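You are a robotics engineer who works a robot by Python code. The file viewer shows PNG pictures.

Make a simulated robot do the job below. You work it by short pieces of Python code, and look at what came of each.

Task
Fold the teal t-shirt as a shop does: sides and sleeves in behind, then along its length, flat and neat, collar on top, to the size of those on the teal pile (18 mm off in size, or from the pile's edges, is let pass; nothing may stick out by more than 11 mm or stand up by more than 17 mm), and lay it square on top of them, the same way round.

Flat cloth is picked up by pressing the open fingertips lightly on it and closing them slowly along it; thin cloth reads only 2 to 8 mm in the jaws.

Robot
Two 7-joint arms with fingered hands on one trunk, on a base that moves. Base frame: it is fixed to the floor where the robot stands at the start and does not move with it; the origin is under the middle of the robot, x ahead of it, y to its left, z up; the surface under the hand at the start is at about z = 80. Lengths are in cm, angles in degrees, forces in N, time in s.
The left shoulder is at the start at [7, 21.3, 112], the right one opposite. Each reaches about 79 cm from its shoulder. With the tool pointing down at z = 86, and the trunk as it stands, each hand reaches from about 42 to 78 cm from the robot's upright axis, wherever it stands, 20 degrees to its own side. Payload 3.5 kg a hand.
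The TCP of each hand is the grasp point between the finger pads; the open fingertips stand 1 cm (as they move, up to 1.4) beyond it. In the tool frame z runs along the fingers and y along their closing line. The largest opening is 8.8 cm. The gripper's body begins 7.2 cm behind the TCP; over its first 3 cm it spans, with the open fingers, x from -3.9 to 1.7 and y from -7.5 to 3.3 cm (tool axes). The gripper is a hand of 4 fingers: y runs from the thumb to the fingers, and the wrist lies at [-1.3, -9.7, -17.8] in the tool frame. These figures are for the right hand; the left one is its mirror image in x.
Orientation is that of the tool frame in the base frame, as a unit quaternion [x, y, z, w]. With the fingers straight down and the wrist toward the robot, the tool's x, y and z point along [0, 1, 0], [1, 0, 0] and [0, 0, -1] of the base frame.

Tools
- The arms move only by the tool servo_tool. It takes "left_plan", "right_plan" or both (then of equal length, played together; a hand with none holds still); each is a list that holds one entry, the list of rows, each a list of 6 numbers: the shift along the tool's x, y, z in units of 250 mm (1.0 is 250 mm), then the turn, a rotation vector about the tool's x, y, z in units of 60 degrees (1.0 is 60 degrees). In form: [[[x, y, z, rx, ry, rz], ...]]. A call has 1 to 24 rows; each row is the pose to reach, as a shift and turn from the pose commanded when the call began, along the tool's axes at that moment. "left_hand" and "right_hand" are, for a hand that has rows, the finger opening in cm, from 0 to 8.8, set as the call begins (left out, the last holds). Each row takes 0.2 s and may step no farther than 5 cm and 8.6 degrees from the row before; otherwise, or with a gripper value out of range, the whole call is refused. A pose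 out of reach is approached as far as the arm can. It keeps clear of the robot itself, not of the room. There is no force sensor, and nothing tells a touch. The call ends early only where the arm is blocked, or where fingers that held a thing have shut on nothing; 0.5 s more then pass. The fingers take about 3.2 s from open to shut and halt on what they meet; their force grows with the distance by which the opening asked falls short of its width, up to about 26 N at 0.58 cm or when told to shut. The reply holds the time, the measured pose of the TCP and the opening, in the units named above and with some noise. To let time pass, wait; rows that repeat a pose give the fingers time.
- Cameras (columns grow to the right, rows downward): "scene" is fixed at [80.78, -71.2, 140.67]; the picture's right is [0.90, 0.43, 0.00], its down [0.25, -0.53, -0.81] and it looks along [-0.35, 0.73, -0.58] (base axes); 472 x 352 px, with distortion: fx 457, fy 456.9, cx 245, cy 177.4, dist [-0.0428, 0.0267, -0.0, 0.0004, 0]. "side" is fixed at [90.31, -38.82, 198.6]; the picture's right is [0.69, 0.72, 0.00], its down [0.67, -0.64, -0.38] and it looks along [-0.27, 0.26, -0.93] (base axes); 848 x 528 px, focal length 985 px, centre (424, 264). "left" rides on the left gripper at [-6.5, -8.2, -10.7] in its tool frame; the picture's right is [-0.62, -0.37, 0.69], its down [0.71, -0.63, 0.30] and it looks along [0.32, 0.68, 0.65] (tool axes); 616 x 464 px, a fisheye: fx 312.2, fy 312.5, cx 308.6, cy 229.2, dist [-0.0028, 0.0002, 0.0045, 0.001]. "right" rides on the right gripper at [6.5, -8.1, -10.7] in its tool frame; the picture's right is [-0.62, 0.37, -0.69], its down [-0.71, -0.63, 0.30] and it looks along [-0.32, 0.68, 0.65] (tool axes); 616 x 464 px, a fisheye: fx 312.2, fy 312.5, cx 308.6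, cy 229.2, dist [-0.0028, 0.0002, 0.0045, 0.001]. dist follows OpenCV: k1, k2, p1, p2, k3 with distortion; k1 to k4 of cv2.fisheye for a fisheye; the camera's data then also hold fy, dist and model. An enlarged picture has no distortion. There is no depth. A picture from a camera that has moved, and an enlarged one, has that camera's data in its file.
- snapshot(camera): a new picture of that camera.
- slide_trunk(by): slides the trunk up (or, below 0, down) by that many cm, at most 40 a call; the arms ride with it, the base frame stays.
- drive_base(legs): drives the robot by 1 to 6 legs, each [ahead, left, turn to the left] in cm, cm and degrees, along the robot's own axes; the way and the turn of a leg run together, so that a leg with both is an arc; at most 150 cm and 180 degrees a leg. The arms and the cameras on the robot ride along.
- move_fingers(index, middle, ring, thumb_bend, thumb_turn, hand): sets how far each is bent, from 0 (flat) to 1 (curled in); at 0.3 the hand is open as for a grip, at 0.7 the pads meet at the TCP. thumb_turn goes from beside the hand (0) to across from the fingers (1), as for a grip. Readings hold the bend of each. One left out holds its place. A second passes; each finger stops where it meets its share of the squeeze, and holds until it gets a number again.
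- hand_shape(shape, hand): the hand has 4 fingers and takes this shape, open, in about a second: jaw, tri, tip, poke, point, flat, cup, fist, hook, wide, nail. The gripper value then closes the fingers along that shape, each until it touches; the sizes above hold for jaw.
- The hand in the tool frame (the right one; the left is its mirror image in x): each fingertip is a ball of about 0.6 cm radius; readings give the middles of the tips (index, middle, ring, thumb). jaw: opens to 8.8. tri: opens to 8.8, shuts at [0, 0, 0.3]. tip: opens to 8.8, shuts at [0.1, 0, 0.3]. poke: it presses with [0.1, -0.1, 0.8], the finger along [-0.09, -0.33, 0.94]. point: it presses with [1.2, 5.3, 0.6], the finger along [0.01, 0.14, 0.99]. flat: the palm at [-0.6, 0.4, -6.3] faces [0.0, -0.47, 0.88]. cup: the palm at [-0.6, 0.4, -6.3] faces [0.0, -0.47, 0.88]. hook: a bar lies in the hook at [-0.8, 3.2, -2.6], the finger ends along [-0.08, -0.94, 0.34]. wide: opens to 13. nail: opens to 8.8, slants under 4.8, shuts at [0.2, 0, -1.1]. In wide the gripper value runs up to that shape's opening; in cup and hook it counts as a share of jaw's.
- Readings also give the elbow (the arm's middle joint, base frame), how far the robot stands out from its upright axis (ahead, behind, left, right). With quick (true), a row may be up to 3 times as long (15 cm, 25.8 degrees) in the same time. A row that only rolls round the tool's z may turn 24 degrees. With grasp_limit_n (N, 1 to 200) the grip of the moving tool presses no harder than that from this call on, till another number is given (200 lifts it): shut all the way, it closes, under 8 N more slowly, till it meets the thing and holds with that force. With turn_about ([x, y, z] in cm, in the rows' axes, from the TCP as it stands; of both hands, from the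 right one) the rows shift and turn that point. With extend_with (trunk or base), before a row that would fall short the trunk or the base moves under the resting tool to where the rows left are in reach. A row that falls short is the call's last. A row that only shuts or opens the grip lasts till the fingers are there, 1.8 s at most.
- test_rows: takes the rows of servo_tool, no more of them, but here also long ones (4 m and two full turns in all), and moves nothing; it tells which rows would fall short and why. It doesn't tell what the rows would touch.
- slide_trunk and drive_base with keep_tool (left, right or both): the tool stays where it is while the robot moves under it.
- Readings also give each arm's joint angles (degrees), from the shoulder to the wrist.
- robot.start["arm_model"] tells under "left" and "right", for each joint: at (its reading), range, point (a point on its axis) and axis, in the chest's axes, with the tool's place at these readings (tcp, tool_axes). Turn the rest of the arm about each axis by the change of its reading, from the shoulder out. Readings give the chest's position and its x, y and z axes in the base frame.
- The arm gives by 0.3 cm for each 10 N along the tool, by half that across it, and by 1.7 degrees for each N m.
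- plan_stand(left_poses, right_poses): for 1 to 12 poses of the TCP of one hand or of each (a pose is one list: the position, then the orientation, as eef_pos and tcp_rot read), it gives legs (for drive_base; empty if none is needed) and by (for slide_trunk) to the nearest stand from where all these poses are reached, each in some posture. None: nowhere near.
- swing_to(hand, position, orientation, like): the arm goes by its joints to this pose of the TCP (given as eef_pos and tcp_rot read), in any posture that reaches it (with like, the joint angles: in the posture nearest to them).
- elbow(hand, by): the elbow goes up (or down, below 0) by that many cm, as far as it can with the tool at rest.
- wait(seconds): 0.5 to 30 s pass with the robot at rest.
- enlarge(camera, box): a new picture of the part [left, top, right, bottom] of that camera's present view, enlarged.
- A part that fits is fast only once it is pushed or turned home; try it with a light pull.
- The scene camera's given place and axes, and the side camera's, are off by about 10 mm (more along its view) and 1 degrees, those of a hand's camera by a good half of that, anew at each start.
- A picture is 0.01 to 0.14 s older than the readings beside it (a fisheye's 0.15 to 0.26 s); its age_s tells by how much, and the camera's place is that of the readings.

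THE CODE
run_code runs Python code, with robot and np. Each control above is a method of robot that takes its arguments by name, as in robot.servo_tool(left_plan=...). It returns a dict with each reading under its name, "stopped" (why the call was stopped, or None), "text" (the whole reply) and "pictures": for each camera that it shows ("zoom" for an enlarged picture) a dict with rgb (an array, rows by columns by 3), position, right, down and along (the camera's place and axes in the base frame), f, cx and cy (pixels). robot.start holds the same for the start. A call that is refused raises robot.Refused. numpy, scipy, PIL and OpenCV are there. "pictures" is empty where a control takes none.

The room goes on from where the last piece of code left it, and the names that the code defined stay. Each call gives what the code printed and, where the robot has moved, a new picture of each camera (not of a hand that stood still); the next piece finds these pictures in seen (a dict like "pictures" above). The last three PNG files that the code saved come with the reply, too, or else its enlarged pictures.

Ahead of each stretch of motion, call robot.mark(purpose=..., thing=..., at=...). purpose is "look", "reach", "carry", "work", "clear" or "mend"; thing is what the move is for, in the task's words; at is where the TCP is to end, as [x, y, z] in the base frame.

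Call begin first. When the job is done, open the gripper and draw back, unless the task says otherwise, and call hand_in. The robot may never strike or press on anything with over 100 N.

Request:
begin()

```text
The code runs in /workdir/runs/start0.
t: 0.0
left_eef_pos: [55.79, 8.25, 109.19]
left_tcp_rot: [0.708, 0.707, 0.003, 0.003]
left_finger_gap: 8.76
left_shape: jaw
left_bend: [0.3, 0.3, 0.3, 0.3, 0.97]
left_fingertips: [[-0.47, 4.87, 0.16], [0.91, 5.01, 0.37], [2.26, 4.97, 0.02], [-0.04, -5.05, 0.05]]
left_joint angles: [156.6, 0.7, 28.0, 96.9, 26.7, -22.7, 2.8]
left_elbow: [21.08, 20.3, 138.11]
right_eef_pos: [44.39, -34.08, 109.97]
right_tcp_rot: [0.704, 0.71, 0.0, -0.001]
right_finger_gap: 8.76
right_shape: jaw
right_bend: [0.3, 0.3, 0.3, 0.3, 0.97]
right_fingertips: [[0.52, 4.89, 0.2], [-0.94, 4.89, 0.34], [-2.3, 5.04, 0.0], [0.04, -4.98, 0.11]]
right_joint angles: [163.7, 65.4, 50.1, 114.7, 78.4, -10.8, -45.2]
right_elbow: [12.81, -47.18, 125.18]
trunk travel left (down, up): [-68.3, 15.7]
robot x, y, heading: [-0.02, 0.27, -0.2]
stands out: [62.0, 26.0, 27.0, 55.0]
chest position: [0.28, -0.15, 112.02]
chest axes: [[1.0, 0.0, -0.0026], [0.0, 1.0, 0.0013], [0.0026, -0.0013, 1.0]]
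at 0 s; pictures: scene, right, left, side
```

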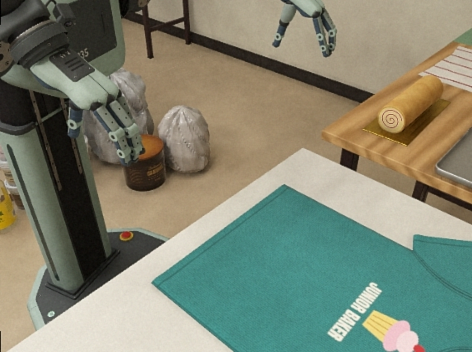

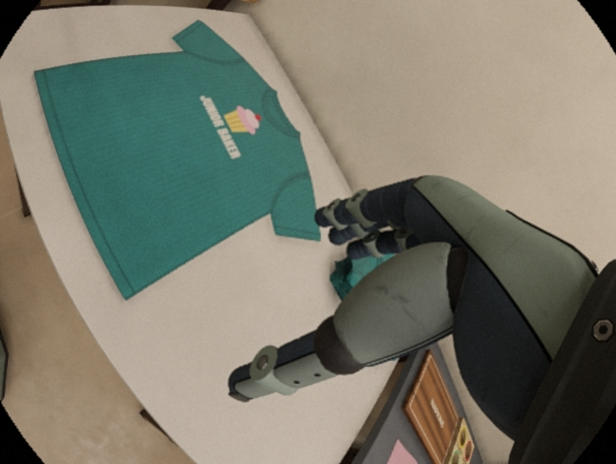

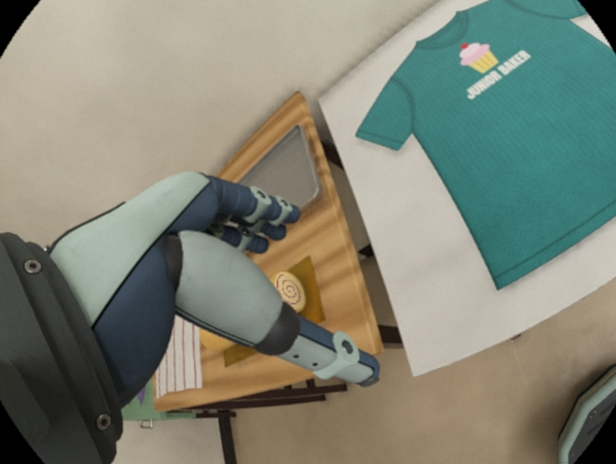

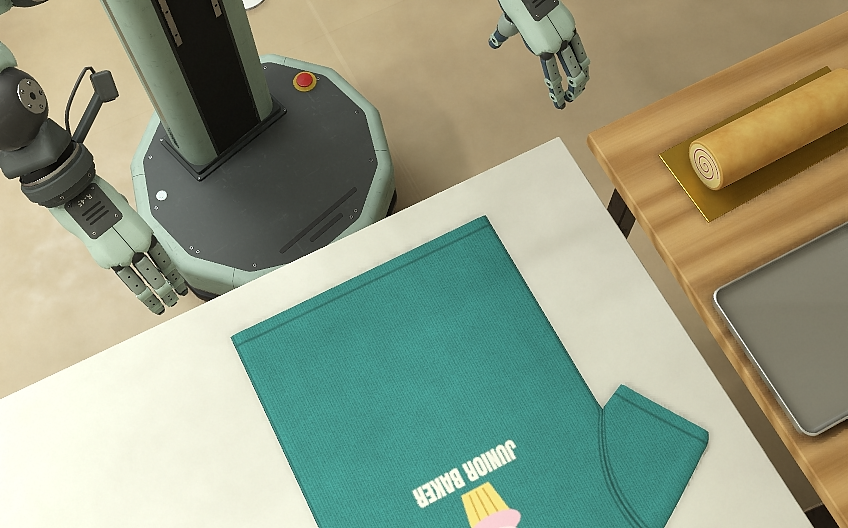

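```python
import numpy as np, cv2
from PIL import Image
s=robot.start
print(s.keys())
for k,v in s.items():
    if k not in('pictures','text'): print(k, v)
for c,p in s['pictures'].items():
    print(c,{k:(v if k!='rgb' else v.shape) for k,v in p.items()})
for c in ['right','left']:
    Image.fromarray(s['pictures'][c]['rgb']).resize((1232,928),Image.LANCZOS).save(f'{c}0.png')
```

```text
dict_keys(['stopped', 'text', 't', 'left_eef_pos', 'left_tcp_rot', 'left_finger_gap', 'left_shape', 'left_bend', 'left_fingertips', 'left_joint angles', 'left_elbow', 'right_eef_pos', 'right_tcp_rot', 'right_finger_gap', 'right_shape', 'right_bend', 'right_fingertips', 'right_joint angles', 'right_elbow', 'trunk travel left (down, up)', 'robot x, y, heading', 'stands out', 'chest position', 'chest axes', 'pictures', 'arm_model'])
stopped None
t 0.0
left_eef_pos [55.79, 8.25, 109.19]
left_tcp_rot [0.708, 0.707, 0.003, 0.003]
left_finger_gap 8.76
left_shape jaw
left_bend [0.3, 0.3, 0.3, 0.3, 0.97]
left_fingertips [[-0.47, 4.87, 0.16], [0.91, 5.01, 0.37], [2.26, 4.97, 0.02], [-0.04, -5.05, 0.05]]
left_joint angles [156.6, 0.7, 28.0, 96.9, 26.7, -22.7, 2.8]
left_elbow [21.08, 20.3, 138.11]
right_eef_pos [44.39, -34.08, 109.97]
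right_tcp_rot [0.704, 0.71, 0.0, -0.001]
right_finger_gap 8.76
right_shape jaw
right_bend [0.3, 0.3, 0.3, 0.3, 0.97]
right_fingertips [[0.52, 4.89, 0.2], [-0.94, 4.89, 0.34], [-2.3, 5.04, 0.0], [0.04, -4.98, 0.11]]
right_joint angles [163.7, 65.4, 50.1, 114.7, 78.4, -10.8, -45.2]
right_elbow [12.81, -47.18, 125.18]
trunk travel left (down, up) [-68.3, 15.7]
robot x, y, heading [-0.02, 0.27, -0.2]
stands out [62.0, 26.0, 27.0, 55.0]
chest position [0.28, -0.15, 112.02]
chest axes [[1.0, 0.0, -0.0026], [0.0, 1.0, 0.0013], [0.0026, -0.0013, 1.0]]
arm_model {'left': {'at': [156.57, 0.72, 27.96, 96.93, 26.69, -22.74, 2.79], 'range': [[-66.0, 170.0], [-23.0, 147.0], [-147.0, 147.0], [2.0, 144.0], [-84.0, 84.0], [-115.0, 115.0], [-172.0, 172.0]], 'point': [[6.71, 14.69, 0.01], [6.71, 21.44, 0.0], [10.21, 21.56, 8.14], [20.73, 20.49, 26.12], [38.99, 10.0, 18.63], [45.28, 9.85, 15.08], [48.66, 9.84, 10.73]], 'axis': [[0.0, -1.0, 0.0013], [-0.9186, 0.0005, 0.3952], [-0.3952, -0.0138, -0.9185], [0.4263, 0.8829, -0.1967], [0.4905, -0.0429, 0.8704], [-0.0395, -0.9989, -0.027], [-0.6133, 0.0029, 0.7899]], 'slides': [False, False, False, False, False, False, False], 'tcp': [55.23, 8.53, -2.56], 'tool_axes': [[0.0011, 1.0, -0.0029], [0.9999, -0.001, 0.0144], [0.0144, -0.0029, -0.9999]]}, 'right': {'at': [163.67, 65.42, 50.1, 114.72, 78.42, -10.79, -45.16], 'range': [[-66.0, 170.0], [-23.0, 147.0], [-147.0, 147.0], [2.0, 144.0], [-84.0, 84.0], [-115.0, 115.0], [-172.0, 172.0]], 'point': [[6.71, -14.39, 0.05], [6.71, -21.14, 0.06], [7.74, -29.18, 3.61], [12.48, -47.03, 13.3], [29.0, -34.18, 21.12], [34.07, -35.1, 16.04], [37.4, -35.08, 11.66]], 'axis': [[0.0, -1.0, 0.0013], [0.9604, -0.0004, -0.2788], [0.1159, -0.9089, 0.4006], [-0.5742, 0.2678, 0.7737], [-0.4443, 0.6919, -0.5692], [-0.5584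, -0.7107, -0.4279], [0.605, 0.0041, -0.7962]], 'slides': [False, False, False, False, False, False, False], 'tcp': [43.82, -33.78, -1.71], 'tool_axes': [[-0.0087, 1.0, -0.0015], [1.0, 0.0087, 0.004], [0.004, -0.0015, -1.0]]}}
scene {'position': array([ 80.78, -71.2 , 140.67]), 'right': array([0.9032, 0.4293, 0.    ]), 'down': array([ 0.2506, -0.5272, -0.8119]), 'along': array([-0.3485,  0.7333, -0.5838]), 'f': 457.0, 'cx': 245.0, 'cy': 177.4, 'fy': 456.9, 'dist': array([-0.0428,  0.0267, -0.    ,  0.0004,  0.    ]), 'model': 'radial', 'age_s': 0.026, 'rgb': (352, 472, 3)}
right {'position': array([ 36.17, -27.65, 120.74]), 'right': array([ 0.3754, -0.617 ,  0.6917]), 'down': array([-0.6252, -0.7195, -0.3024]), 'along': array([ 0.6842, -0.3189, -0.6558]), 'f': 312.2, 'cx': 308.6, 'cy': 229.2, 'fy': 312.5, 'dist': array([-0.0028,  0.0002,  0.0045,  0.001 ]), 'model': 'fisheye', 'age_s': 0.189, 'rgb': (464, 616, 3)}
left {'position': array([ 47.51,   1.78, 119.82]), 'right': array([-0.3642, -0.6204, -0.6946]), 'down': array([-0.6265,  0.715 , -0.3102]), 'along': array([ 0.6891,  0.3221, -0.6491]), 'f': 312.2, 'cx': 308.6, 'cy': 229.2, 'fy': 312.5, 'dist': array([-0.0028,  0.0002,  0.0045,  0.001 ]), 'model': 'fisheye', 'age_s': 0.207, 'rgb': (464, 616, 3)}
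side {'position': array([ 90.31, -38.82, 198.6 ]), 'right': array([0.6941, 0.7199, 0.    ]), 'down': array([ 0.6661, -0.6423, -0.3792]), 'along': array([-0.273 ,  0.2632, -0.9253]), 'f': 985.3, 'cx': 424.0, 'cy': 264.0, 'age_s': 0.035, 'rgb': (528, 848, 3)}
at 0 s; pictures: right0.png, left0.png
```

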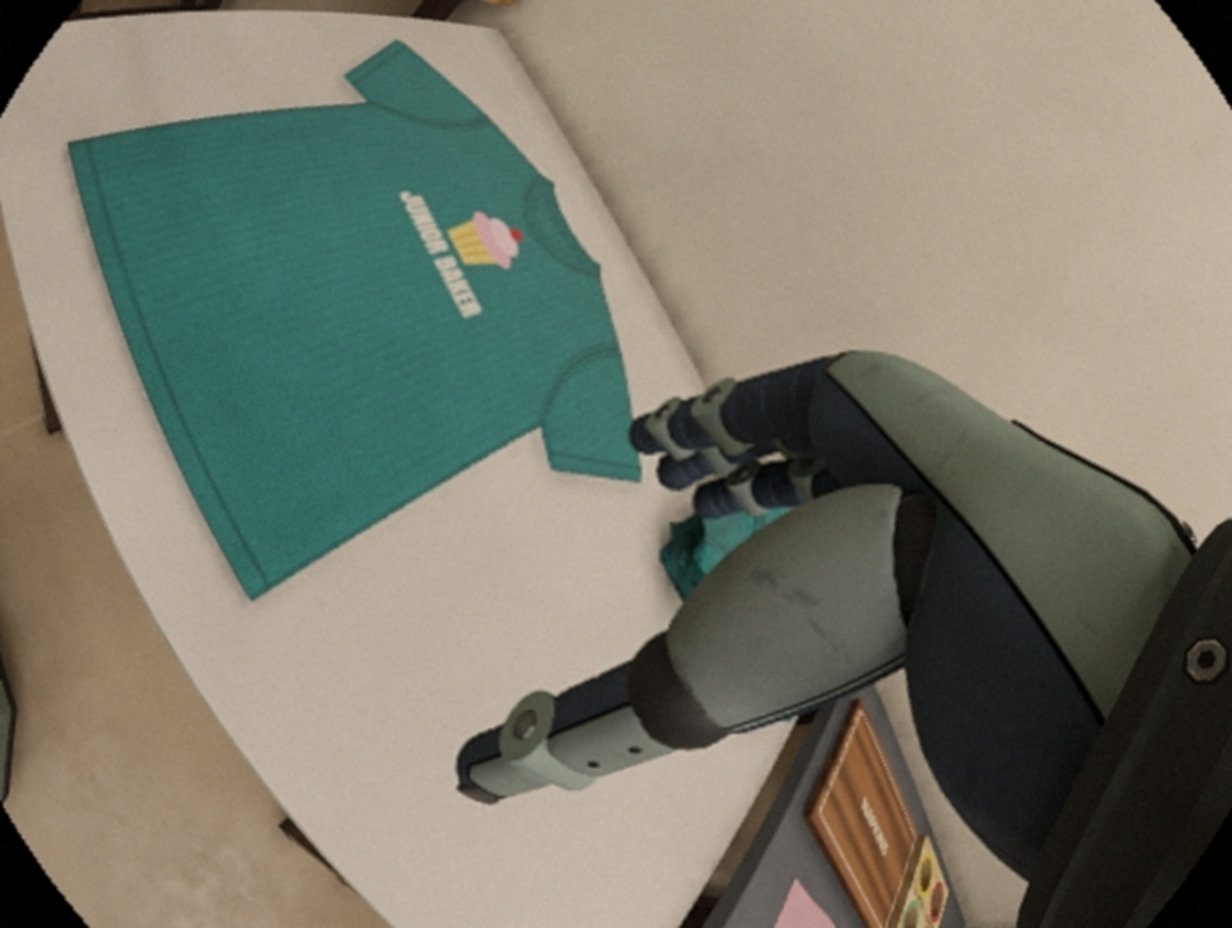

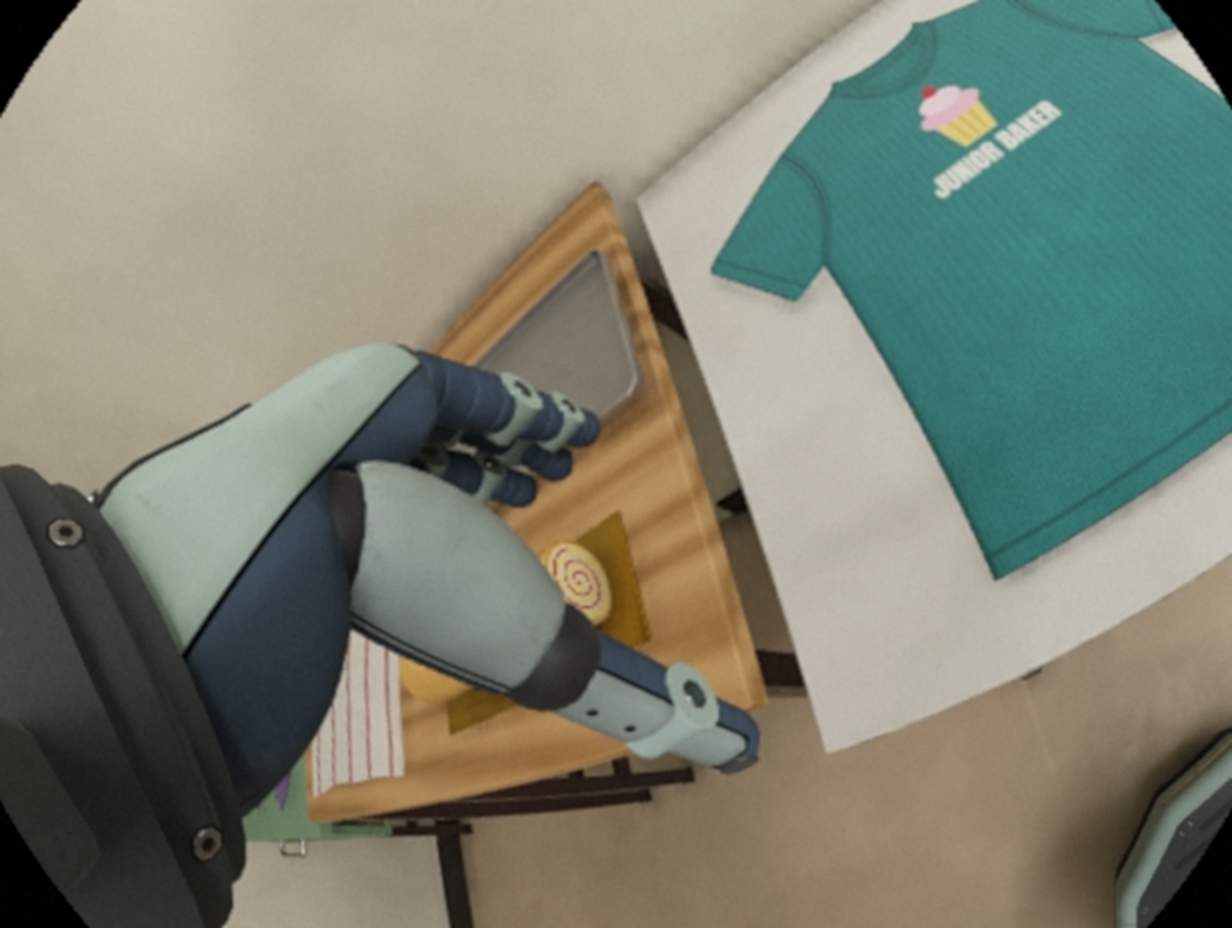

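```python
from scipy.spatial.transform import Rotation as Rot
def camR(p): return np.array([p['right'],p['down'],p['along']],float)
def project(p,X):
    X=np.asarray(X,float); sh=X.shape[:-1]; X=X.reshape(-1,3)
    c=(X-np.asarray(p['position']))@camR(p).T
    fx=p['f']; fy=p.get('fy',fx); m=p.get('model',None)
    if m=='fisheye':
        r=np.hypot(c[:,0],c[:,1]); th=np.arctan2(r,c[:,2]); k=p['dist']
        td=th*(1+k[0]*th**2+k[1]*th**4+k[2]*th**6+k[3]*th**8)
        u=fx*td*c[:,0]/np.maximum(r,1e-9)+p['cx']; v=fy*td*c[:,1]/np.maximum(r,1e-9)+p['cy']
    else:
        z=np.where(c[:,2]>1e-3,c[:,2],1e-3); x=c[:,0]/z; y=c[:,1]/z
        if m=='radial':
            k1,k2,p1,p2,k3=p['dist']; r2=x*x+y*y; r2=np.minimum(r2,4); f=1+k1*r2+k2*r2**2+k3*r2**3
            x,y=x*f+2*p1*x*y+p2*(r2+2*x*x), y*f+p1*(r2+2*y*y)+2*p2*x*y
        u=fx*x+p['cx']; v=fy*y+p['cy']
    return np.stack([u,v],-1).reshape(sh+(2,))
def ray(p,uv):
    uv=np.asarray(uv,float).reshape(-1,2); fx=p['f']; fy=p.get('fy',fx); m=p.get('model',None)
    x=(uv[:,0]-p['cx'])/fx; y=(uv[:,1]-p['cy'])/fy
    if m=='fisheye':
        td=np.hypot(x,y); th=td.copy(); k=p['dist']
        for _ in range(20): th=td/(1+k[0]*th**2+k[1]*th**4+k[2]*th**6+k[3]*th**8)
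        d=np.stack([np.sin(th)*x/np.maximum(td,1e-9),np.sin(th)*y/np.maximum(td,1e-9),np.cos(th)],-1)
    else:
        if m=='radial':
            K=np.array([[fx,0,p['cx']],[0,fy,p['cy']],[0,0,1]]); q=cv2.undistortPoints(uv.reshape(-1,1,2),K,np.array(p['dist'],float)).reshape(-1,2); x,y=q[:,0],q[:,1]
        d=np.stack([x,y,np.ones_like(x)],-1); d/=np.linalg.norm(d,axis=1)[:,None]
    return d@camR(p)
def onplane(p,uv,z=80.):
    d=ray(p,uv); o=np.asarray(p['position'],float); t=(z-o[2])/d[:,2]; return o+d*t[:,None]
def tri(pairs):
    A=np.zeros((3,3)); b=np.zeros(3)
    for p,uv in pairs:
        d=ray(p,uv)[0]; M=np.eye(3)-np.outer(d,d); A+=M; b+=M@np.asarray(p['position'])
    X=np.linalg.solve(A,b)
    return X,[float(np.linalg.norm(project(p,X)-np.asarray(uv))) for p,uv in pairs]
def ortho(p,x0=30,x1=115,y0=-90,y1=20,z=80.,s=10,grid=True):
    # picture: up = +x, left = +y
    xs=x1-(np.arange(int((x1-x0)*s))+.5)/s; ys=y1-(np.arange(int((y1-y0)*s))+.5)/s
    XX,YY=np.meshgrid(xs,ys,indexing='ij'); P=np.stack([XX,YY,np.full_like(XX,z)],-1)
    uv=project(p,P).astype(np.float32)
    im=cv2.remap(np.ascontiguousarray(p['rgb']),uv[...,0],uv[...,1],cv2.INTER_CUBIC,borderValue=0)
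    if grid:
        im=im.copy(); ov=im.copy()
        st=10 if s<15 else 5
        for x in range(int(np.ceil(x0/st))*st,int(x1)+1,st):
            r=int((x1-x)*s); cv2.line(ov,(0,r),(im.shape[1],r),(255,255,0),1)
        for y in range(int(np.ceil(y0/st))*st,int(y1)+1,st):
            c=int((y1-y)*s); cv2.line(ov,(c,0),(c,im.shape[0]),(255,255,0),1)
        im=cv2.addWeighted(im,.65,ov,.35,0)
        for x in range(int(np.ceil(x0/st))*st,int(x1)+1,st): cv2.putText(im,str(x),(2,int((x1-x)*s)-2),0,.45,(255,0,0),1)
        for y in range(int(np.ceil(y0/st))*st,int(y1)+1,st): cv2.putText(im,str(y),(int((y1-y)*s)+2,12),0,.45,(255,0,0),1)
    return im
def save(im,n): Image.fromarray(im).save(n)
P0=robot.start['pictures']
save(ortho(P0['right']),'o_r.png'); save(ortho(P0['left']),'o_l.png'); save(ortho(P0['side']),'o_s.png')
```

```text
at 0 s; pictures: o_r.png, o_l.png, o_s.png
```

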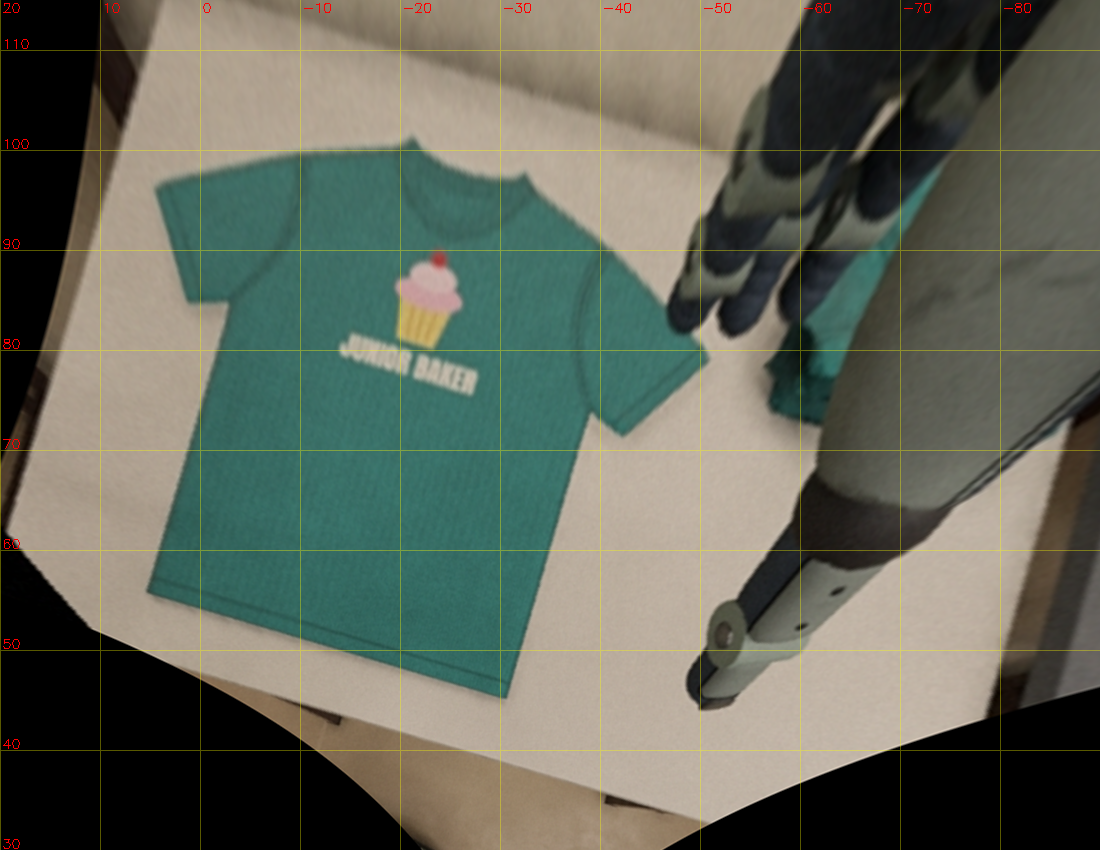

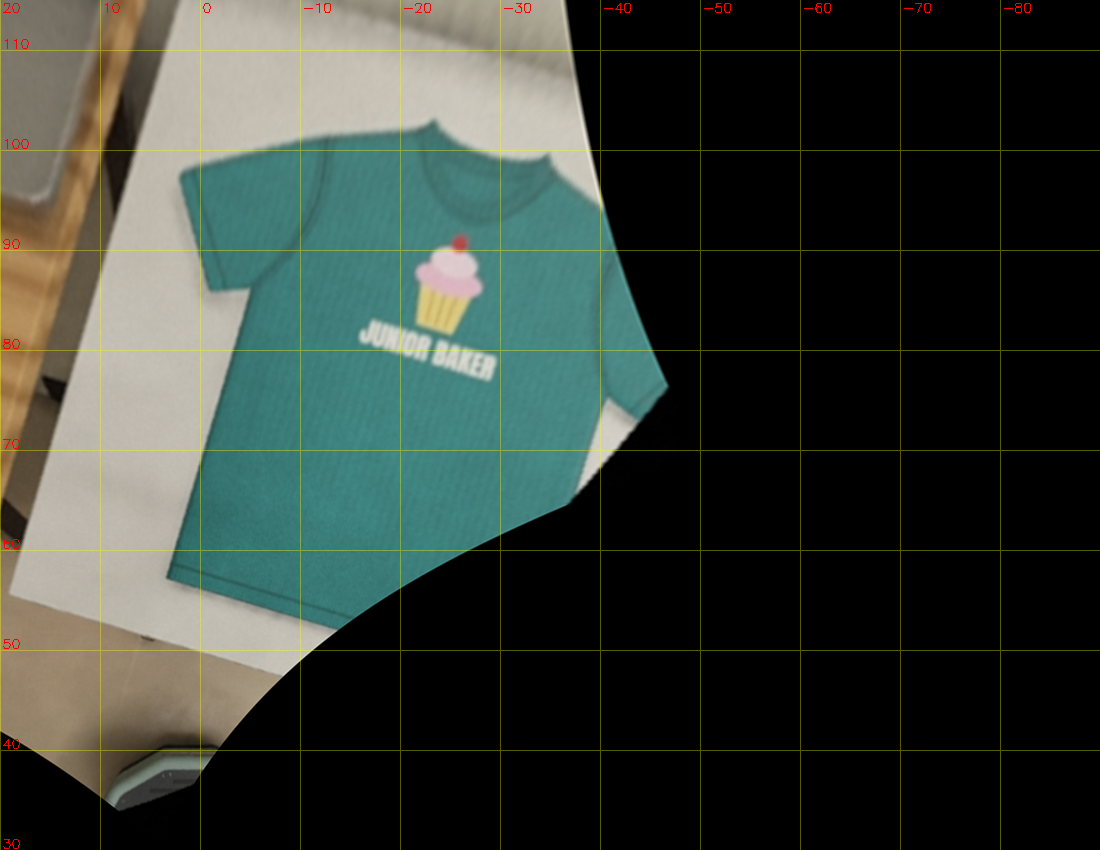

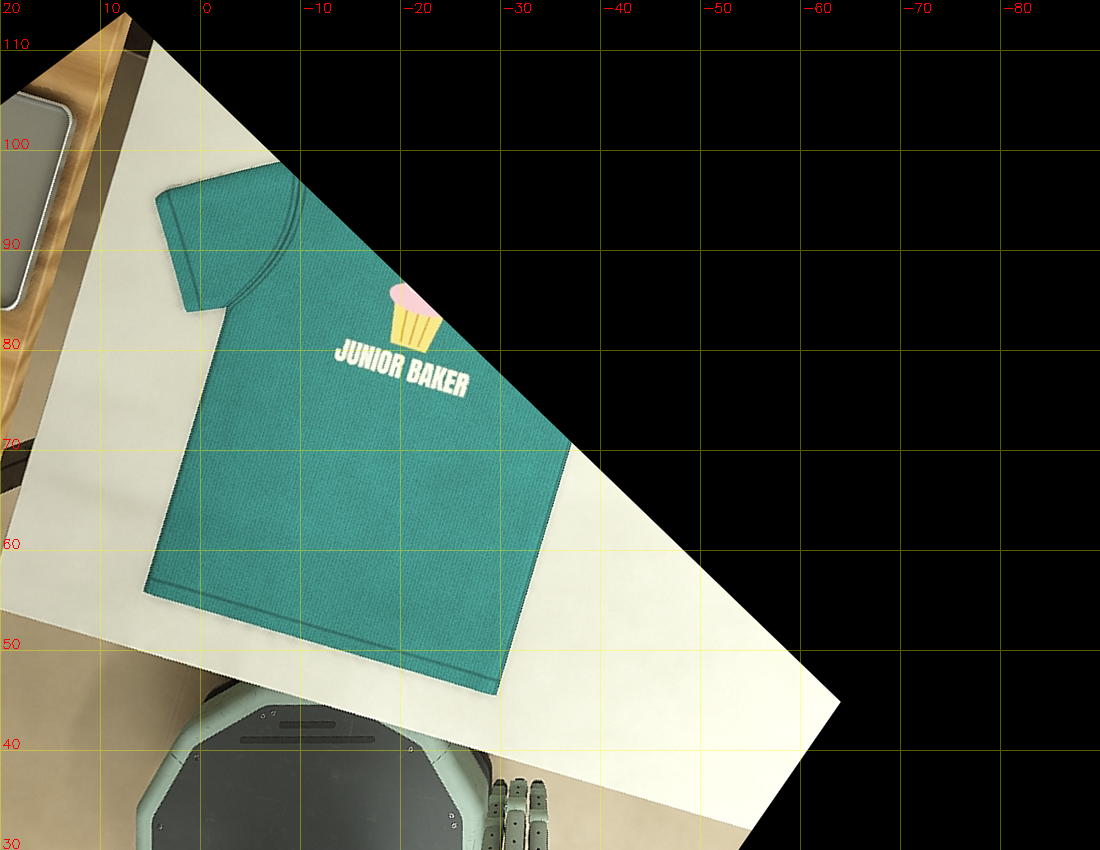

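```python
Z={}
for name,cam,box in [('r_pile','right',[300,200,460,380]),('s_a','side',[400,120,740,400]),('sc_a','scene',[130,130,472,352])]:
    r=robot.enlarge(camera=cam,box=box); Z[name]=r['pictures']['zoom']; print({k:(v if k!='rgb' else v.shape) for k,v in Z[name].items()})
print('legs',onplane(P0['right'],[[26,215],[141,411]],0), onplane(P0['left'],[[515,338]],0))
print('base', onplane(P0['side'],[[395,170],[372,232],[285,275],[205,300],[135,215],[160,110],[320,60]],20))
```

```text
{'position': array([ 36.17, -27.65, 120.74]), 'right': array([ 0.3754, -0.617 ,  0.6917]), 'down': array([-0.6252, -0.7195, -0.3024]), 'along': array([ 0.6842, -0.3189, -0.6558]), 'f': 908.9, 'cx': 58.5, 'cy': 92.4, 'age_s': 0.189, 'rgb': (616, 616, 3)}
{'position': array([ 90.31, -38.82, 198.6 ]), 'right': array([0.6941, 0.7199, 0.    ]), 'down': array([ 0.6661, -0.6423, -0.3792]), 'along': array([-0.273 ,  0.2632, -0.9253]), 'f': 1857.9, 'cx': 148.7, 'cy': 271.5, 'age_s': 0.035, 'rgb': (528, 848, 3)}
{'position': array([ 80.78, -71.2 , 140.67]), 'right': array([0.9032, 0.4293, 0.    ]), 'down': array([ 0.2506, -0.5272, -0.8119]), 'along': array([-0.3485,  0.7333, -0.5838]), 'f': 623.9, 'cx': 158.2, 'cy': 98.7, 'age_s': 0.026, 'rgb': (351, 472, 3)}
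legs [[ 5.57625490e+01  1.31494978e+01  1.42108547e-14]
 [ 3.26765630e+01 -6.59936289e+01  0.00000000e+00]] [[58.10459646 12.5873705   0.        ]]
base [[ 18.60336316  22.1021486   20.        ]
 [ 25.50725037   9.3161438   20.        ]
 [ 20.47061231  -9.14017373  20.        ]
 [ 13.68281123 -23.65919438  20.        ]
 [-10.12094902 -22.27166152  20.        ]
 [-25.81408768  -3.61671018  20.        ]
 [-11.80948784  28.7142509   20.        ]]
at 0 s; pictures: 002_zoom.png, 003_zoom.png, 004_zoom.png
```

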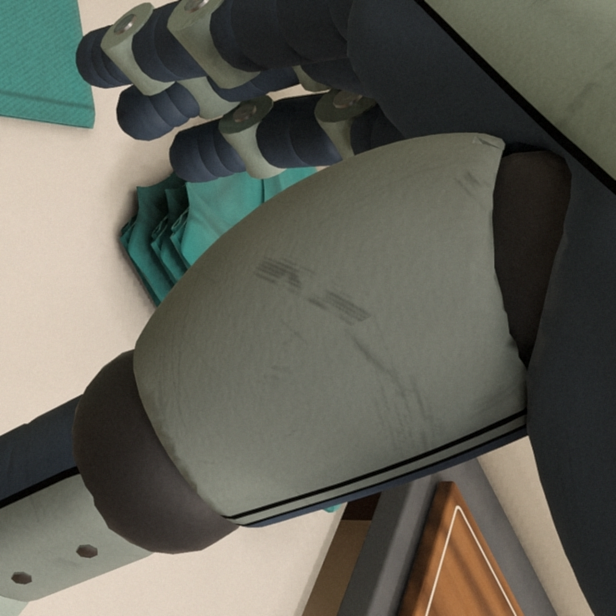

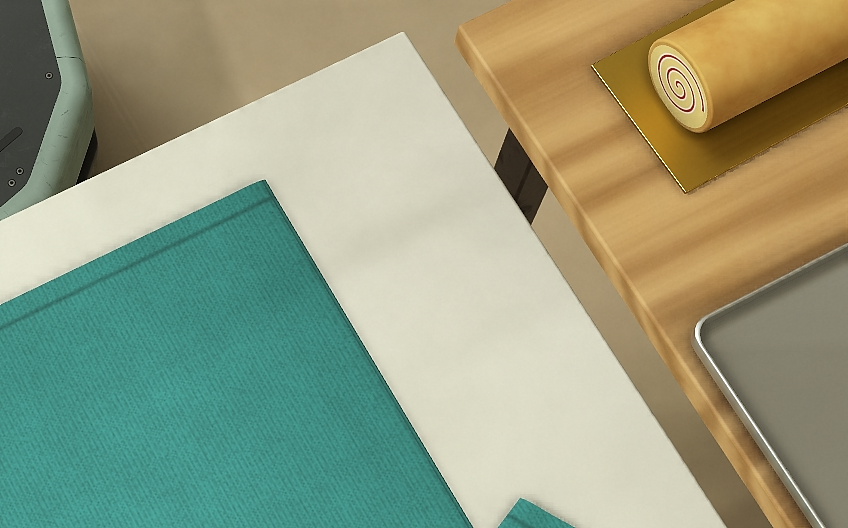

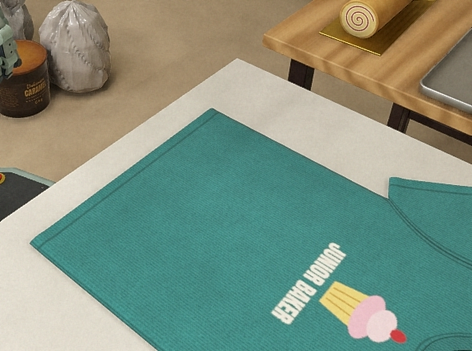

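```python
from scipy.optimize import least_squares
def h2(a): return (np.array(a,float)+.5)/2-.5
obs={'right':{k:h2(v) for k,v in dict(hl=(68,143),hr=(253,600),ar=(541,427),srl=(551,468),sru=(641,482),al=(367,102),sll=(345,76),slu=(398,40),nl=(553,183),nr=(600,265),ch=(516,236),tfl=(498,28)).items()},
'left':{k:h2(v) for k,v in dict(hl=(997,580),al=(824,266),sll=(796,301),slu=(711,271),nl=(833,84),nr=(916,23),ch=(929,92),ar=(1139,39),tnl=(828,752),tfl=(638,202)).items()},
'side':dict(hl=(485.5,215),hr=(231,337.5),al=(603,408),sll=(621.5,384.5),tnl=(558,137)),
'scene':dict(hl=(286,184),hr=(151.5,282),al=(412,249),sll=(414,234),tnl=(303,148),ch=(419,347))}
names=sorted({k for o in obs.values() for k in o}); cams=list(obs)
def adj(p,d):
    q=dict(p); R=Rot.from_rotvec(np.radians(d[3:])).as_matrix()
    q['position']=np.asarray(p['position'])+d[:3]
    for a in('right','down','along'): q[a]=R@np.asarray(p[a])
    return q
X0=np.array([onplane(P0[[c for c in cams if n in obs[c]][0]],obs[[c for c in cams if n in obs[c]][0]][n])[0,:2] for n in names])
def res(x):
    z=x[0]; D=x[1:25].reshape(4,6); X=x[25:].reshape(-1,2); r=[]
    for i,c in enumerate(cams):
        q=adj(P0[c],D[i]); sg=.6 if c in('left','right') else 1
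        for n,uv in obs[c].items(): r+=list((project(q,np.r_[X[names.index(n)],z+(0 if n[0]=='t' else .2)])-np.array(uv))/.6)
        r+=list(D[i,:3]/(.7*sg))+list(D[i,3:]/(.7*sg))
    return np.array(r)
sol=least_squares(res,np.r_[80,np.zeros(24),X0.ravel()]); x=sol.x
cov=np.linalg.inv(sol.jac.T@sol.jac)
print('z',x[0],np.sqrt(cov[0,0]),sol.cost); print(x[1:25].reshape(4,6).round(2))
F0={n:x[25:].reshape(-1,2)[i] for i,n in enumerate(names)}
for n in names: print(n,F0[n].round(1))
e=F0['hl']-F0['hr']; print(np.linalg.norm(e),np.degrees(np.arctan2(e[1],e[0]))-90)
e=F0['tfl']-F0['tnl']; print(np.linalg.norm(e),np.degrees(np.arctan2(e[1],e[0])))
ev=(F0['hl']-F0['hr']); ev/=np.linalg.norm(ev); eu=np.array([ev[1],-ev[0]]); O=(F0['hl']+F0['hr'])/2
for n in names: print(n,round((F0[n]-O)@eu,1),round((F0[n]-O)@ev,1))
AM=robot.start['arm_model']
def fk(h,q,full=False):
    m=AM[h]; R=np.eye(3); t=np.zeros(3); pts=[]; axs=[]
    for i in range(7):
        a=np.array(m['axis'][i]); a=a/np.linalg.norm(a); p=np.array(m['point'][i])
        pts.append(R@p+t); axs.append(R@a)
        Ri=Rot.from_rotvec(a*np.radians(q[i]-m['at'][i])).as_matrix()
        t=R@(p-Ri@p)+t; R=R@Ri
    P=R@np.array(m['tcp'])+t; Rt=R@np.array(m['tool_axes']).T
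    return (P,Rt,np.array(pts),np.array(axs)) if full else (P,Rt)
for h in AM:
    P,Rt,pts,axs=fk(h,[0]*7,True); print(h,P.round(1),Rt.round(2),pts.round(1),axs.round(2))
```

```text
z 80.71675501799047 0.4727809202204488 16.282769679187503
[[ 0.59 -0.28 -0.   -0.57  0.26 -0.31]
 [-0.73  0.28  0.09 -0.1   0.57 -0.18]
 [-0.16 -0.33 -0.04 -0.69  0.2  -0.02]
 [ 0.54  0.34 -0.21 -0.7  -0.34 -0.14]]
al [83.8 -4.7]
ar [ 73.2 -39.7]
ch [ 87.9 -25.1]
hl [55.8  3.4]
hr [ 45.4 -31.4]
nl [ 99.7 -22.5]
nr [ 96.2 -33.5]
sll [83.5 -0.9]
slu [94.7  2. ]
srl [ 70.9 -42.8]
sru [ 78.4 -51.5]
tfl [114.7   1. ]
tnl [54.4 18.8]
36.329134644903675 -16.594548957390728
62.853308202179804 -16.48651978794198
al 29.2 18.4
ar 29.1 -18.2
ch 39.0 0.0
hl 0.0 18.2
hr -0.0 -18.2
nl 49.5 5.9
nr 49.3 -5.7
sll 27.8 22.0
slu 37.7 27.9
srl 27.7 -21.8
sru 37.4 -28.0
tfl 57.1 32.7
tnl -5.7 32.5
left [  4.   20.1 -78.9] [[-0.   0.8 -0.6]
 [ 1.  -0.  -0. ]
 [-0.  -0.6 -0.8]] [[  6.7  14.7   0. ]
 [  6.7  21.4   0. ]
 [  6.7  21.4  -8.9]
 [  3.9  21.4 -29.5]
 [  6.8  21.4 -51.7]
 [  6.9  21.4 -58.9]
 [  6.9  21.4 -64.4]] [[ 0. -1.  0.]
 [ 1. -0.  0.]
 [-0.  0.  1.]
 [-0.  1. -0.]
 [ 1.  0.  0.]
 [ 0. -1.  0.]
 [-0.  0.  1.]]
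right [  3.9 -20.  -78.9] [[ 0.   0.8 -0.6]
 [ 1.  -0.  -0. ]
 [-0.  -0.6 -0.8]] [[  6.7 -14.4   0. ]
 [  6.7 -21.1   0.1]
 [  6.7 -21.1  -8.8]
 [  3.9 -21.2 -29.5]
 [  6.8 -21.2 -51.6]
 [  6.9 -21.2 -58.8]
 [  6.9 -21.2 -64.3]] [[ 0. -1.  0.]
 [-1. -0. -0.]
 [ 0. -0. -1.]
 [ 0.  1. -0.]
 [-1.  0. -0.]
 [ 0. -1.  0.]
 [ 0. -0. -1.]]
at 0 s; pictures: none, as the robot has not moved
```

```python
TH=np.radians(-16.55); O=np.array([50.6,-14.0]); ZT=80.3
RT=np.array([[np.cos(TH),-np.sin(TH),0],[np.sin(TH),np.cos(TH),0],[0,0,1]])
def T2B(p): p=np.asarray(p,float); return p@RT.T+np.r_[O,0]
def B2T(p): return (np.asarray(p,float)-np.r_[O,0])@RT
def Rz(a): return Rot.from_euler('z',a,degrees=True).as_matrix()
R0=np.array([[0,1,0],[1,0,0],[0,0,-1.]]).T
def toolR(yaw,pitch=0,roll=0):
    # in table frame. yaw: direction of tool y from u; pitch>0: fingers point toward +u ; roll>0: fingers point toward +v
    return Rot.from_euler('x',roll,degrees=True).as_matrix()@Rot.from_euler('y',-pitch,degrees=True).as_matrix()@Rz(yaw)@R0
def quatB(Rt): return Rot.from_matrix(RT@Rt).as_quat()
def poseB(p,Rt): return [float(a) for a in np.r_[T2B(p),quatB(Rt)]]
for far,near in(('left','right'),('right','left')):
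  for yf in (-90,90):
    for yn in (-90,90):
      if (far=='left' and yf==90) or (far=='right' and yf==-90): continue
      pts=[(11,81),(-7,100),(7,100),(-11,81)]
      a={far+'_poses':[poseB([44.5,v,z],toolR(yf,15)) for v,z in pts],near+'_poses':[poseB([2.5,v,z],toolR(yn)) for v,z in pts]}
      try: r=robot.plan_stand(**a); print(far,yf,yn,r['text'][:300])
      except Exception as e: print(far,yf,yn,e)
print(onplane(P0['side'],[[197,181],[287,108],[158,145]],24))
print(B2T(onplane(P0['right'],[[26,215],[141,411]],0)))
```

```text
left -90 -90 legs: None
by: None
left -90 90 legs: [[30.0, -7.5, 0.0], [0.0, 0.0, -30.0]]
by: -10.0
right 90 -90 legs: [[30.0, -15.0, 0.0], [0.0, 0.0, 30.0]]
by: 0.0
right 90 90 legs: None
by: None
[[ -5.26584445  -9.22004173  24.        ]
 [ -5.53396267  14.61278872  24.        ]
 [-17.05707756  -9.75175813  24.        ]]
[[-2.78491534e+00  2.74952976e+01  1.42108547e-14]
 [-2.37040887e+00 -5.49451381e+01  0.00000000e+00]]
at 0 s; pictures: scene, side
```

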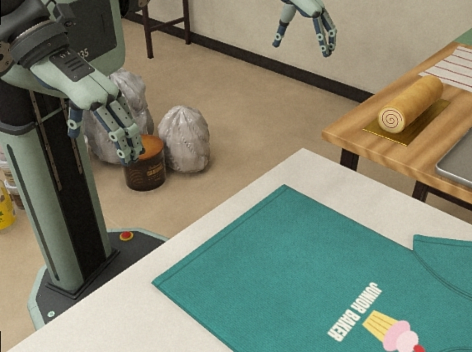

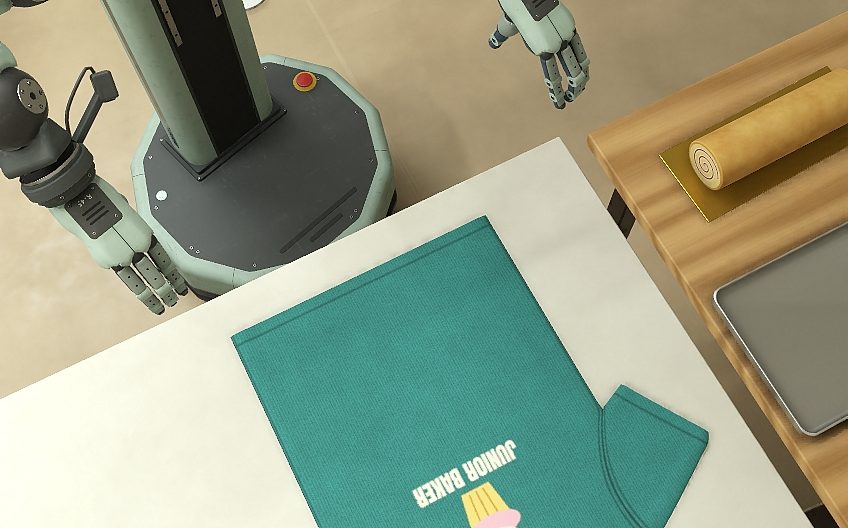

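```python
def hit(p,uv,ax,val):
    d=ray(p,uv)[0]; o=np.asarray(p['position']); return o+d*(val-o[ax])/d[ax]
for uv in [(124,58),(118,70),(60,108),(84,52)]:
    print(uv,[hit(P0['scene'],uv,1,y).round(1) for y in (-12,0,12)])
def rod(a,t):
    K=np.array([[0,-a[2],a[1]],[a[2],0,-a[0]],[-a[1],a[0],0]]); return np.eye(3)+np.sin(t)*K+(1-np.cos(t))*K@K
_AM={h:dict(ax=[np.array(a)/np.linalg.norm(a) for a in AM[h]['axis']],pt=np.array(AM[h]['point']),at=np.array(AM[h]['at']),rg=np.array(AM[h]['range']),tcp=np.array(AM[h]['tcp']),Rt=Rot.from_matrix(np.array(AM[h]['tool_axes']).T).as_matrix()) for h in AM}
def fk(h,q):
    m=_AM[h]; R=np.eye(3); t=np.zeros(3); pts=[]; axs=[]
    for i in range(7):
        a=m['ax'][i]; p=m['pt'][i]; pts.append(R@p+t); axs.append(R@a)
        Ri=rod(a,np.radians(q[i]-m['at'][i])); t=R@(p-Ri@p)+t; R=R@Ri
    return R@m['tcp']+t,R@m['Rt'],np.array(pts),np.array(axs)
def logR(R): return cv2.Rodrigues(R)[0].ravel()
def ik(h,P,R,q0,it=60,center=.05):
    m=_AM[h]; q=np.array(q0,float); lo,hi=m['rg'][:,0]+2,m['rg'][:,1]-2; mid=(lo+hi)/2; W=20.
    for k in range(it):
        p,r,pts,axs=fk(h,q); e=np.r_[P-p,W*logR(R@r.T)]
        J=np.vstack([np.cross(axs,p-pts).T,W*axs.T])
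        n=np.linalg.norm(e)
        if n<.02 and k>it//3: break
        e*=min(1,10/max(n,1e-9))
        Jp=J.T@np.linalg.inv(J@J.T+.5*np.eye(6)); g=-((q-mid)/(hi-mid))**5*center*(k<it//2)*4
        q=np.clip(q+np.degrees(Jp@e+(np.eye(7)-Jp@J)@g),lo,hi)
    p,r,pts,axs=fk(h,q); return q,np.linalg.norm(np.r_[P-p,W*logR(R@r.T)]),pts
def inchest(stand,p,Rt):
    u,v,ph,z=stand; Rr=Rz(ph); return Rr.T@(np.array(p,float)-[u,v,z]),Rr.T@Rt
def evalp(h,stand,p,Rt,q0=None):
    P,R=inchest(stand,p,Rt); q,e,pts=ik(h,P,R,_AM['right']['at'] if q0 is None else q0)
    rg=_AM[h]['rg']; return q,e,np.minimum(q-rg[:,0],rg[:,1]-q).min(),pts
import time; t0=time.time()
for stand in [(-22,0,-13,105),(-24,0,-20,108),(-24,-3,-30,108),(-26,0,-30,108),(-28,0,-30,108),(-28,5,-40,108)]:
    print(stand)
    for h,u,yw,pi in(('left',44.5,-90,15),('right',2.5,90,0)):
        out=[]
        for v,z in [(11,81),(-7,100),(7,100),(-11,81)]:
            q,e,mg,pts=evalp(h,stand,[u,v,z],toolR(yw,pi)); out.append(f'e{e:.1f} m{mg:.0f} el{(pts[3]+[0,0,stand[3]]).round(0)} {q.round(0)}')
        print('  ',h,*out,sep='\n      ')
print(time.time()-t0)
```

```text
(124, 58) [array([ 29.6, -12. , 111.7]), array([ 19.2,   0. , 105.9]), array([  8.8,  12. , 100. ])]
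(118, 70) [array([ 27.8, -12. , 109.2]), array([ 17.1,   0. , 102.9]), array([ 6.3, 12. , 96.5])]
(60, 108) [array([ 10.8, -12. ,  98.1]), array([-3.4,  0. , 89.5]), array([-17.6,  12. ,  80.8])]
(84, 52) [array([ 20.6, -12. , 111.4]), array([  8.4,   0. , 105.5]), array([-3.8, 12. , 99.5])]
(-22, 0, -13, 105)
  
      left
      e0.0 m59 el[ 31.  38. 112.] [ 110.   37.   37.   67.   11.  -39. -113.]
      e0.0 m33 el[ 33.  25. 118.] [121.  10.  48.  47.  26. -52. -98.]
      e0.0 m42 el[ 29.  34. 120.] [ 128.   29.   43.   60.   29.  -54. -110.]
      e0.0 m30 el[ 36.  23. 109.] [101.   7.  46.  47.  15. -35. -98.]
  
      right
      e0.0 m18 el[ 35. -16. 113.] [107.  -5.  75. 120.  32.   7. -69.]
      e0.0 m9 el[ 24. -38. 122.] [134.  41.  86. 135.  36. -35. -68.]
      e0.0 m22 el[ 28. -24. 125.] [133.  12.  90. 122.  32. -24. -54.]
      e0.0 m2 el[ 29. -39. 114.] [116.  42.  56. 142.  29.  -5. -97.]
(-24, 0, -20, 108)
  
      left
      e0.0 m58 el[ 28.  41. 113.] [ 109.   45.   33.   66.    7.  -38. -114.]
      e0.0 m44 el[ 32.  30. 121.] [ 121.   21.   46.   54.   28.  -46. -101.]
      e0.0 m41 el[ 27.  38. 121.] [ 129.   38.   40.   64.   31.  -50. -114.]
      e0.0 m39 el[ 36.  28. 110.] [ 99.  16.  44.  50.  12. -32. -99.]
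  
      right
      e0.0 m12 el[ 35. -13. 112.] [100. -11.  73. 110.  33.   3. -80.]
      e0.0 m16 el[ 28. -34. 125.] [129.  31.  80. 128.  32. -33. -77.]
      e0.0 m27 el[ 30. -20. 127.] [130.   4.  86. 116.  29. -24. -63.]
      e0.0 m14 el[ 33. -33. 116.] [ 110.   29.   55.  130.   24.   -8. -103.]
(-24, -3, -30, 108)
  
      left
      e0.0 m47 el[ 20.  48. 113.] [ 123.   64.   24.   74.   15.  -37. -124.]
      e0.0 m39 el[ 26.  40. 121.] [ 131.   43.   44.   71.   37.  -39. -109.]
      e0.0 m28 el[ 19.  45. 120.] [ 142.   57.   34.   71.   47.  -46. -127.]
      e0.0 m62 el[ 30.  39. 113.] [ 107.   39.   40.   70.   13.  -24. -103.]
  
      right
      e2.5 m2 el[ 33.  -8. 108.] [ 90. -21.  82.  96.  45.   1. -91.]
      e0.0 m26 el[ 30. -26. 126.] [128.  14.  82. 118.  28. -34. -78.]
      e0.0 m13 el[ 28. -13. 127.] [131. -10.  88. 104.  26. -28. -65.]
      e0.0 m23 el[ 35. -25. 116.] [ 107.   13.   61.  121.   24.  -11. -101.]
(-26, 0, -30, 108)
  
      left
      e0.0 m53 el[ 23.  46. 113.] [ 116.   58.   27.   69.   11.  -39. -119.]
      e0.0 m44 el[ 28.  37. 121.] [ 126.   35.   43.   60.   33.  -43. -106.]
      e0.0 m33 el[ 22.  43. 121.] [ 137.   51.   34.   65.   40.  -49. -121.]
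      e0.0 m55 el[ 33.  35. 112.] [ 103.   32.   41.   59.   12.  -29. -100.]
  
      right
      e0.0 m3 el[ 33.  -8. 111.] [ 99. -20.  75.  98.  34.  -6. -88.]
      e0.0 m29 el[ 30. -27. 126.] [128.  17.  79. 115.  29. -38. -84.]
      e0.0 m17 el[ 29. -15. 126.] [129.  -6.  86. 104.  26. -31. -70.]
      e0.0 m28 el[ 35. -27. 116.] [ 108.   15.   58.  116.   23.  -17. -105.]
(-28, 0, -30, 108)
  
      left
      e0.0 m56 el[ 25.  45. 112.] [ 111.   55.   28.   61.    7.  -43. -116.]
      e0.0 m47 el[ 30.  35. 120.] [ 123.   32.   40.   51.   30.  -49. -105.]
      e0.0 m37 el[ 24.  42. 121.] [ 133.   47.   32.   58.   34.  -54. -119.]
      e0.0 m47 el[ 34.  34. 110.] [  99.   28.   40.   49.   10.  -35. -100.]
  
      right
      e0.0 m2 el[ 33.  -8. 111.] [ 99. -21.  75.  93.  34.  -9. -90.]
      e0.0 m34 el[ 30. -26. 125.] [128.  15.  77. 110.  28. -40. -86.]
      e0.0 m15 el[ 29. -14. 126.] [129.  -8.  84.  99.  26. -33. -72.]
      e0.0 m32 el[ 35. -25. 116.] [ 108.   13.   58.  112.   22.  -20. -106.]
(-28, 5, -40, 108)
  
      left
      e0.0 m47 el[ 18.  48. 113.] [ 123.   68.   24.   71.   17.  -36. -121.]
      e0.0 m42 el[ 26.  40. 121.] [ 128.   42.   40.   59.   37.  -42. -107.]
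      e0.0 m28 el[ 19.  46. 120.] [ 142.   58.   32.   65.   48.  -44. -125.]
      e0.0 m55 el[ 31.  39. 112.] [104.  39.  39.  57.  12. -28. -99.]
  
      right
      e0.7 m2 el[ 33.  -8. 110.] [  96.  -21.   77.   91.   38.  -15. -100.]
      e0.0 m32 el[ 31. -23. 126.] [128.   9.  74. 102.  26. -49. -95.]
      e0.0 m14 el[ 29. -13. 126.] [129.  -9.  83.  96.  24. -40. -80.]
      e0.0 m29 el[ 35. -22. 116.] [ 109.    6.   56.  101.   21.  -32. -113.]
0.21553325653076172
at 0 s; pictures: none, as the robot has not moved
```

```python
best=[]
for u in(-24,-26,-28):
  for v in(-2,1,4,7):
    for ph in(-12,-18,-24,-30):
      for z in(104,108,112):
        st=(u,v,ph,z); ms=[]
        for h,uu,yw,pi in(('left',44.5,-90,8),('right',2.5,90,0)):
            for vv,zz in [(13,81),(-7,100),(7,100),(-13,81)]:
                q,e,mg,pts=evalp(h,st,[uu,vv,zz],toolR(yw,pi)); ms.append(min(mg,q[3]-22) if e<.1 else -e)
        best.append((round(min(ms),1),st,np.round(ms)))
best.sort(key=lambda a:-a[0])
for b in best[:12]: print(b)
print([b for b in best if b[1][3]==112][:5])
```

```text
(np.float64(13.2), (-24, 7, -30, 104), array([49., 20., 36., 18., 13., 27., 32., 23.]))
(np.float64(12.1), (-24, 7, -30, 108), array([47., 27., 39., 15., 12., 24., 28., 25.]))
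(np.float64(10.9), (-24, 4, -24, 104), array([42., 14., 31., 11., 13., 22., 30., 16.]))
(np.float64(8.2), (-24, 7, -30, 112), array([44., 31., 42.,  8., 12., 21., 26., 28.]))
(np.float64(7.8), (-24, 4, -30, 104), array([48., 26., 33., 27.,  8., 27., 27., 22.]))
(np.float64(7.6), (-24, 1, -24, 104), array([41., 20., 31., 20.,  8., 22., 27., 16.]))
(np.float64(7.4), (-24, -2, -18, 104), array([32., 12., 23., 11.,  7., 19., 26., 10.]))
(np.float64(7.2), (-26, 4, -30, 104), array([40., 15., 29., 14.,  7., 32., 25., 26.]))
(np.float64(6.9), (-24, 4, -30, 108), array([47., 32., 36., 24.,  7., 23., 25., 24.]))
(np.float64(6.8), (-24, 1, -24, 108), array([40., 26., 36., 17.,  7., 19., 25., 18.]))
(np.float64(6.7), (-24, -2, -18, 108), array([30., 18., 28.,  7.,  7., 15., 25., 13.]))
(np.float64(6.6), (-24, 1, -24, 112), array([36., 30., 40., 11.,  7., 17., 23., 21.]))
[(np.float64(8.2), (-24, 7, -30, 112), array([44., 31., 42.,  8., 12., 21., 26., 28.])), (np.float64(6.6), (-24, 1, -24, 112), array([36., 30., 40., 11.,  7., 17., 23., 21.])), (np.float64(6.6), (-24, 4, -30, 112), array([44., 36., 40., 19.,  7., 21., 23., 27.])), (np.float64(2.1), (-24, -2, -24, 112), array([34., 34., 40., 20.,  2., 18., 18., 21.])), (np.float64(2.1), (-24, 1, -30, 112), array([43., 40., 38., 27.,  2., 22., 18., 26.]))]
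at 0 s; pictures: none, as the robot has not moved
```

```python
def arc_to(cur,stand):
    x,y,hd=cur; tgt=T2B([stand[0],stand[1],0])[:2]; th=np.radians(stand[2])+TH-np.radians(hd)
    d=Rz(-hd)[:2,:2]@(tgt-[x,y])
    if abs(th)>1e-4:
        V=np.array([[np.sin(th),-(1-np.cos(th))],[1-np.cos(th),np.sin(th)]])/th; d=np.linalg.solve(V,d)
    return [round(float(d[0]),2),round(float(d[1]),2),round(float(np.degrees(th)),2)],tgt
leg,tgt=arc_to(robot.start['robot x, y, heading'],(-25,0.5,-23)); print(leg,tgt)
robot.mark(purpose='reach',thing='teal t-shirt',at=[float(a) for a in T2B([44.5,11,81])])
r=robot.drive_base(legs=[leg]); print(r['text']); LAST=r
```

```text
[28.02, 2.89, -39.35] [26.77813799 -6.39941513]
t: 2.1
left_eef_pos: [75.1, -36.45, 109.1]
left_tcp_rot: [0.906, 0.423, 0.002, 0.002]
left_finger_gap: 8.76
left_shape: jaw
left_bend: [0.3, 0.3, 0.3, 0.3, 0.97]
left_fingertips: [[-0.47, 4.87, 0.16], [0.91, 5.01, 0.37], [2.26, 4.97, 0.02], [-0.04, -5.05, 0.05]]
left_joint angles: [157.0, 0.8, 28.1, 97.4, 26.8, -22.8, 2.9]
left_elbow: [56.02, -4.6, 138.2]
right_eef_pos: [39.18, -61.59, 109.91]
right_tcp_rot: [0.904, 0.427, 0.001, -0.002]
right_finger_gap: 8.78
right_shape: jaw
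right_bend: [0.3, 0.3, 0.3, 0.3, 0.97]
right_fingertips: [[0.52, 4.89, 0.2], [-0.94, 4.89, 0.34], [-2.3, 5.04, 0.0], [0.04, -4.98, 0.11]]
right_joint angles: [164.1, 65.7, 50.2, 115.1, 78.8, -11.0, -45.0]
right_elbow: [6.3, -51.2, 125.09]
trunk travel left (down, up): [-68.3, 15.7]
robot x, y, heading: [26.83, -6.93, -39.9]
stands out: [62.0, 26.0, 27.0, 55.0]
chest position: [27.3, -7.44, 112.01]
chest axes: [[0.7671, -0.6415, -0.0062], [0.6416, 0.7671, 0.0021], [0.0034, -0.0056, 1.0]]
at 2 s; pictures: scene, right, left, side
```

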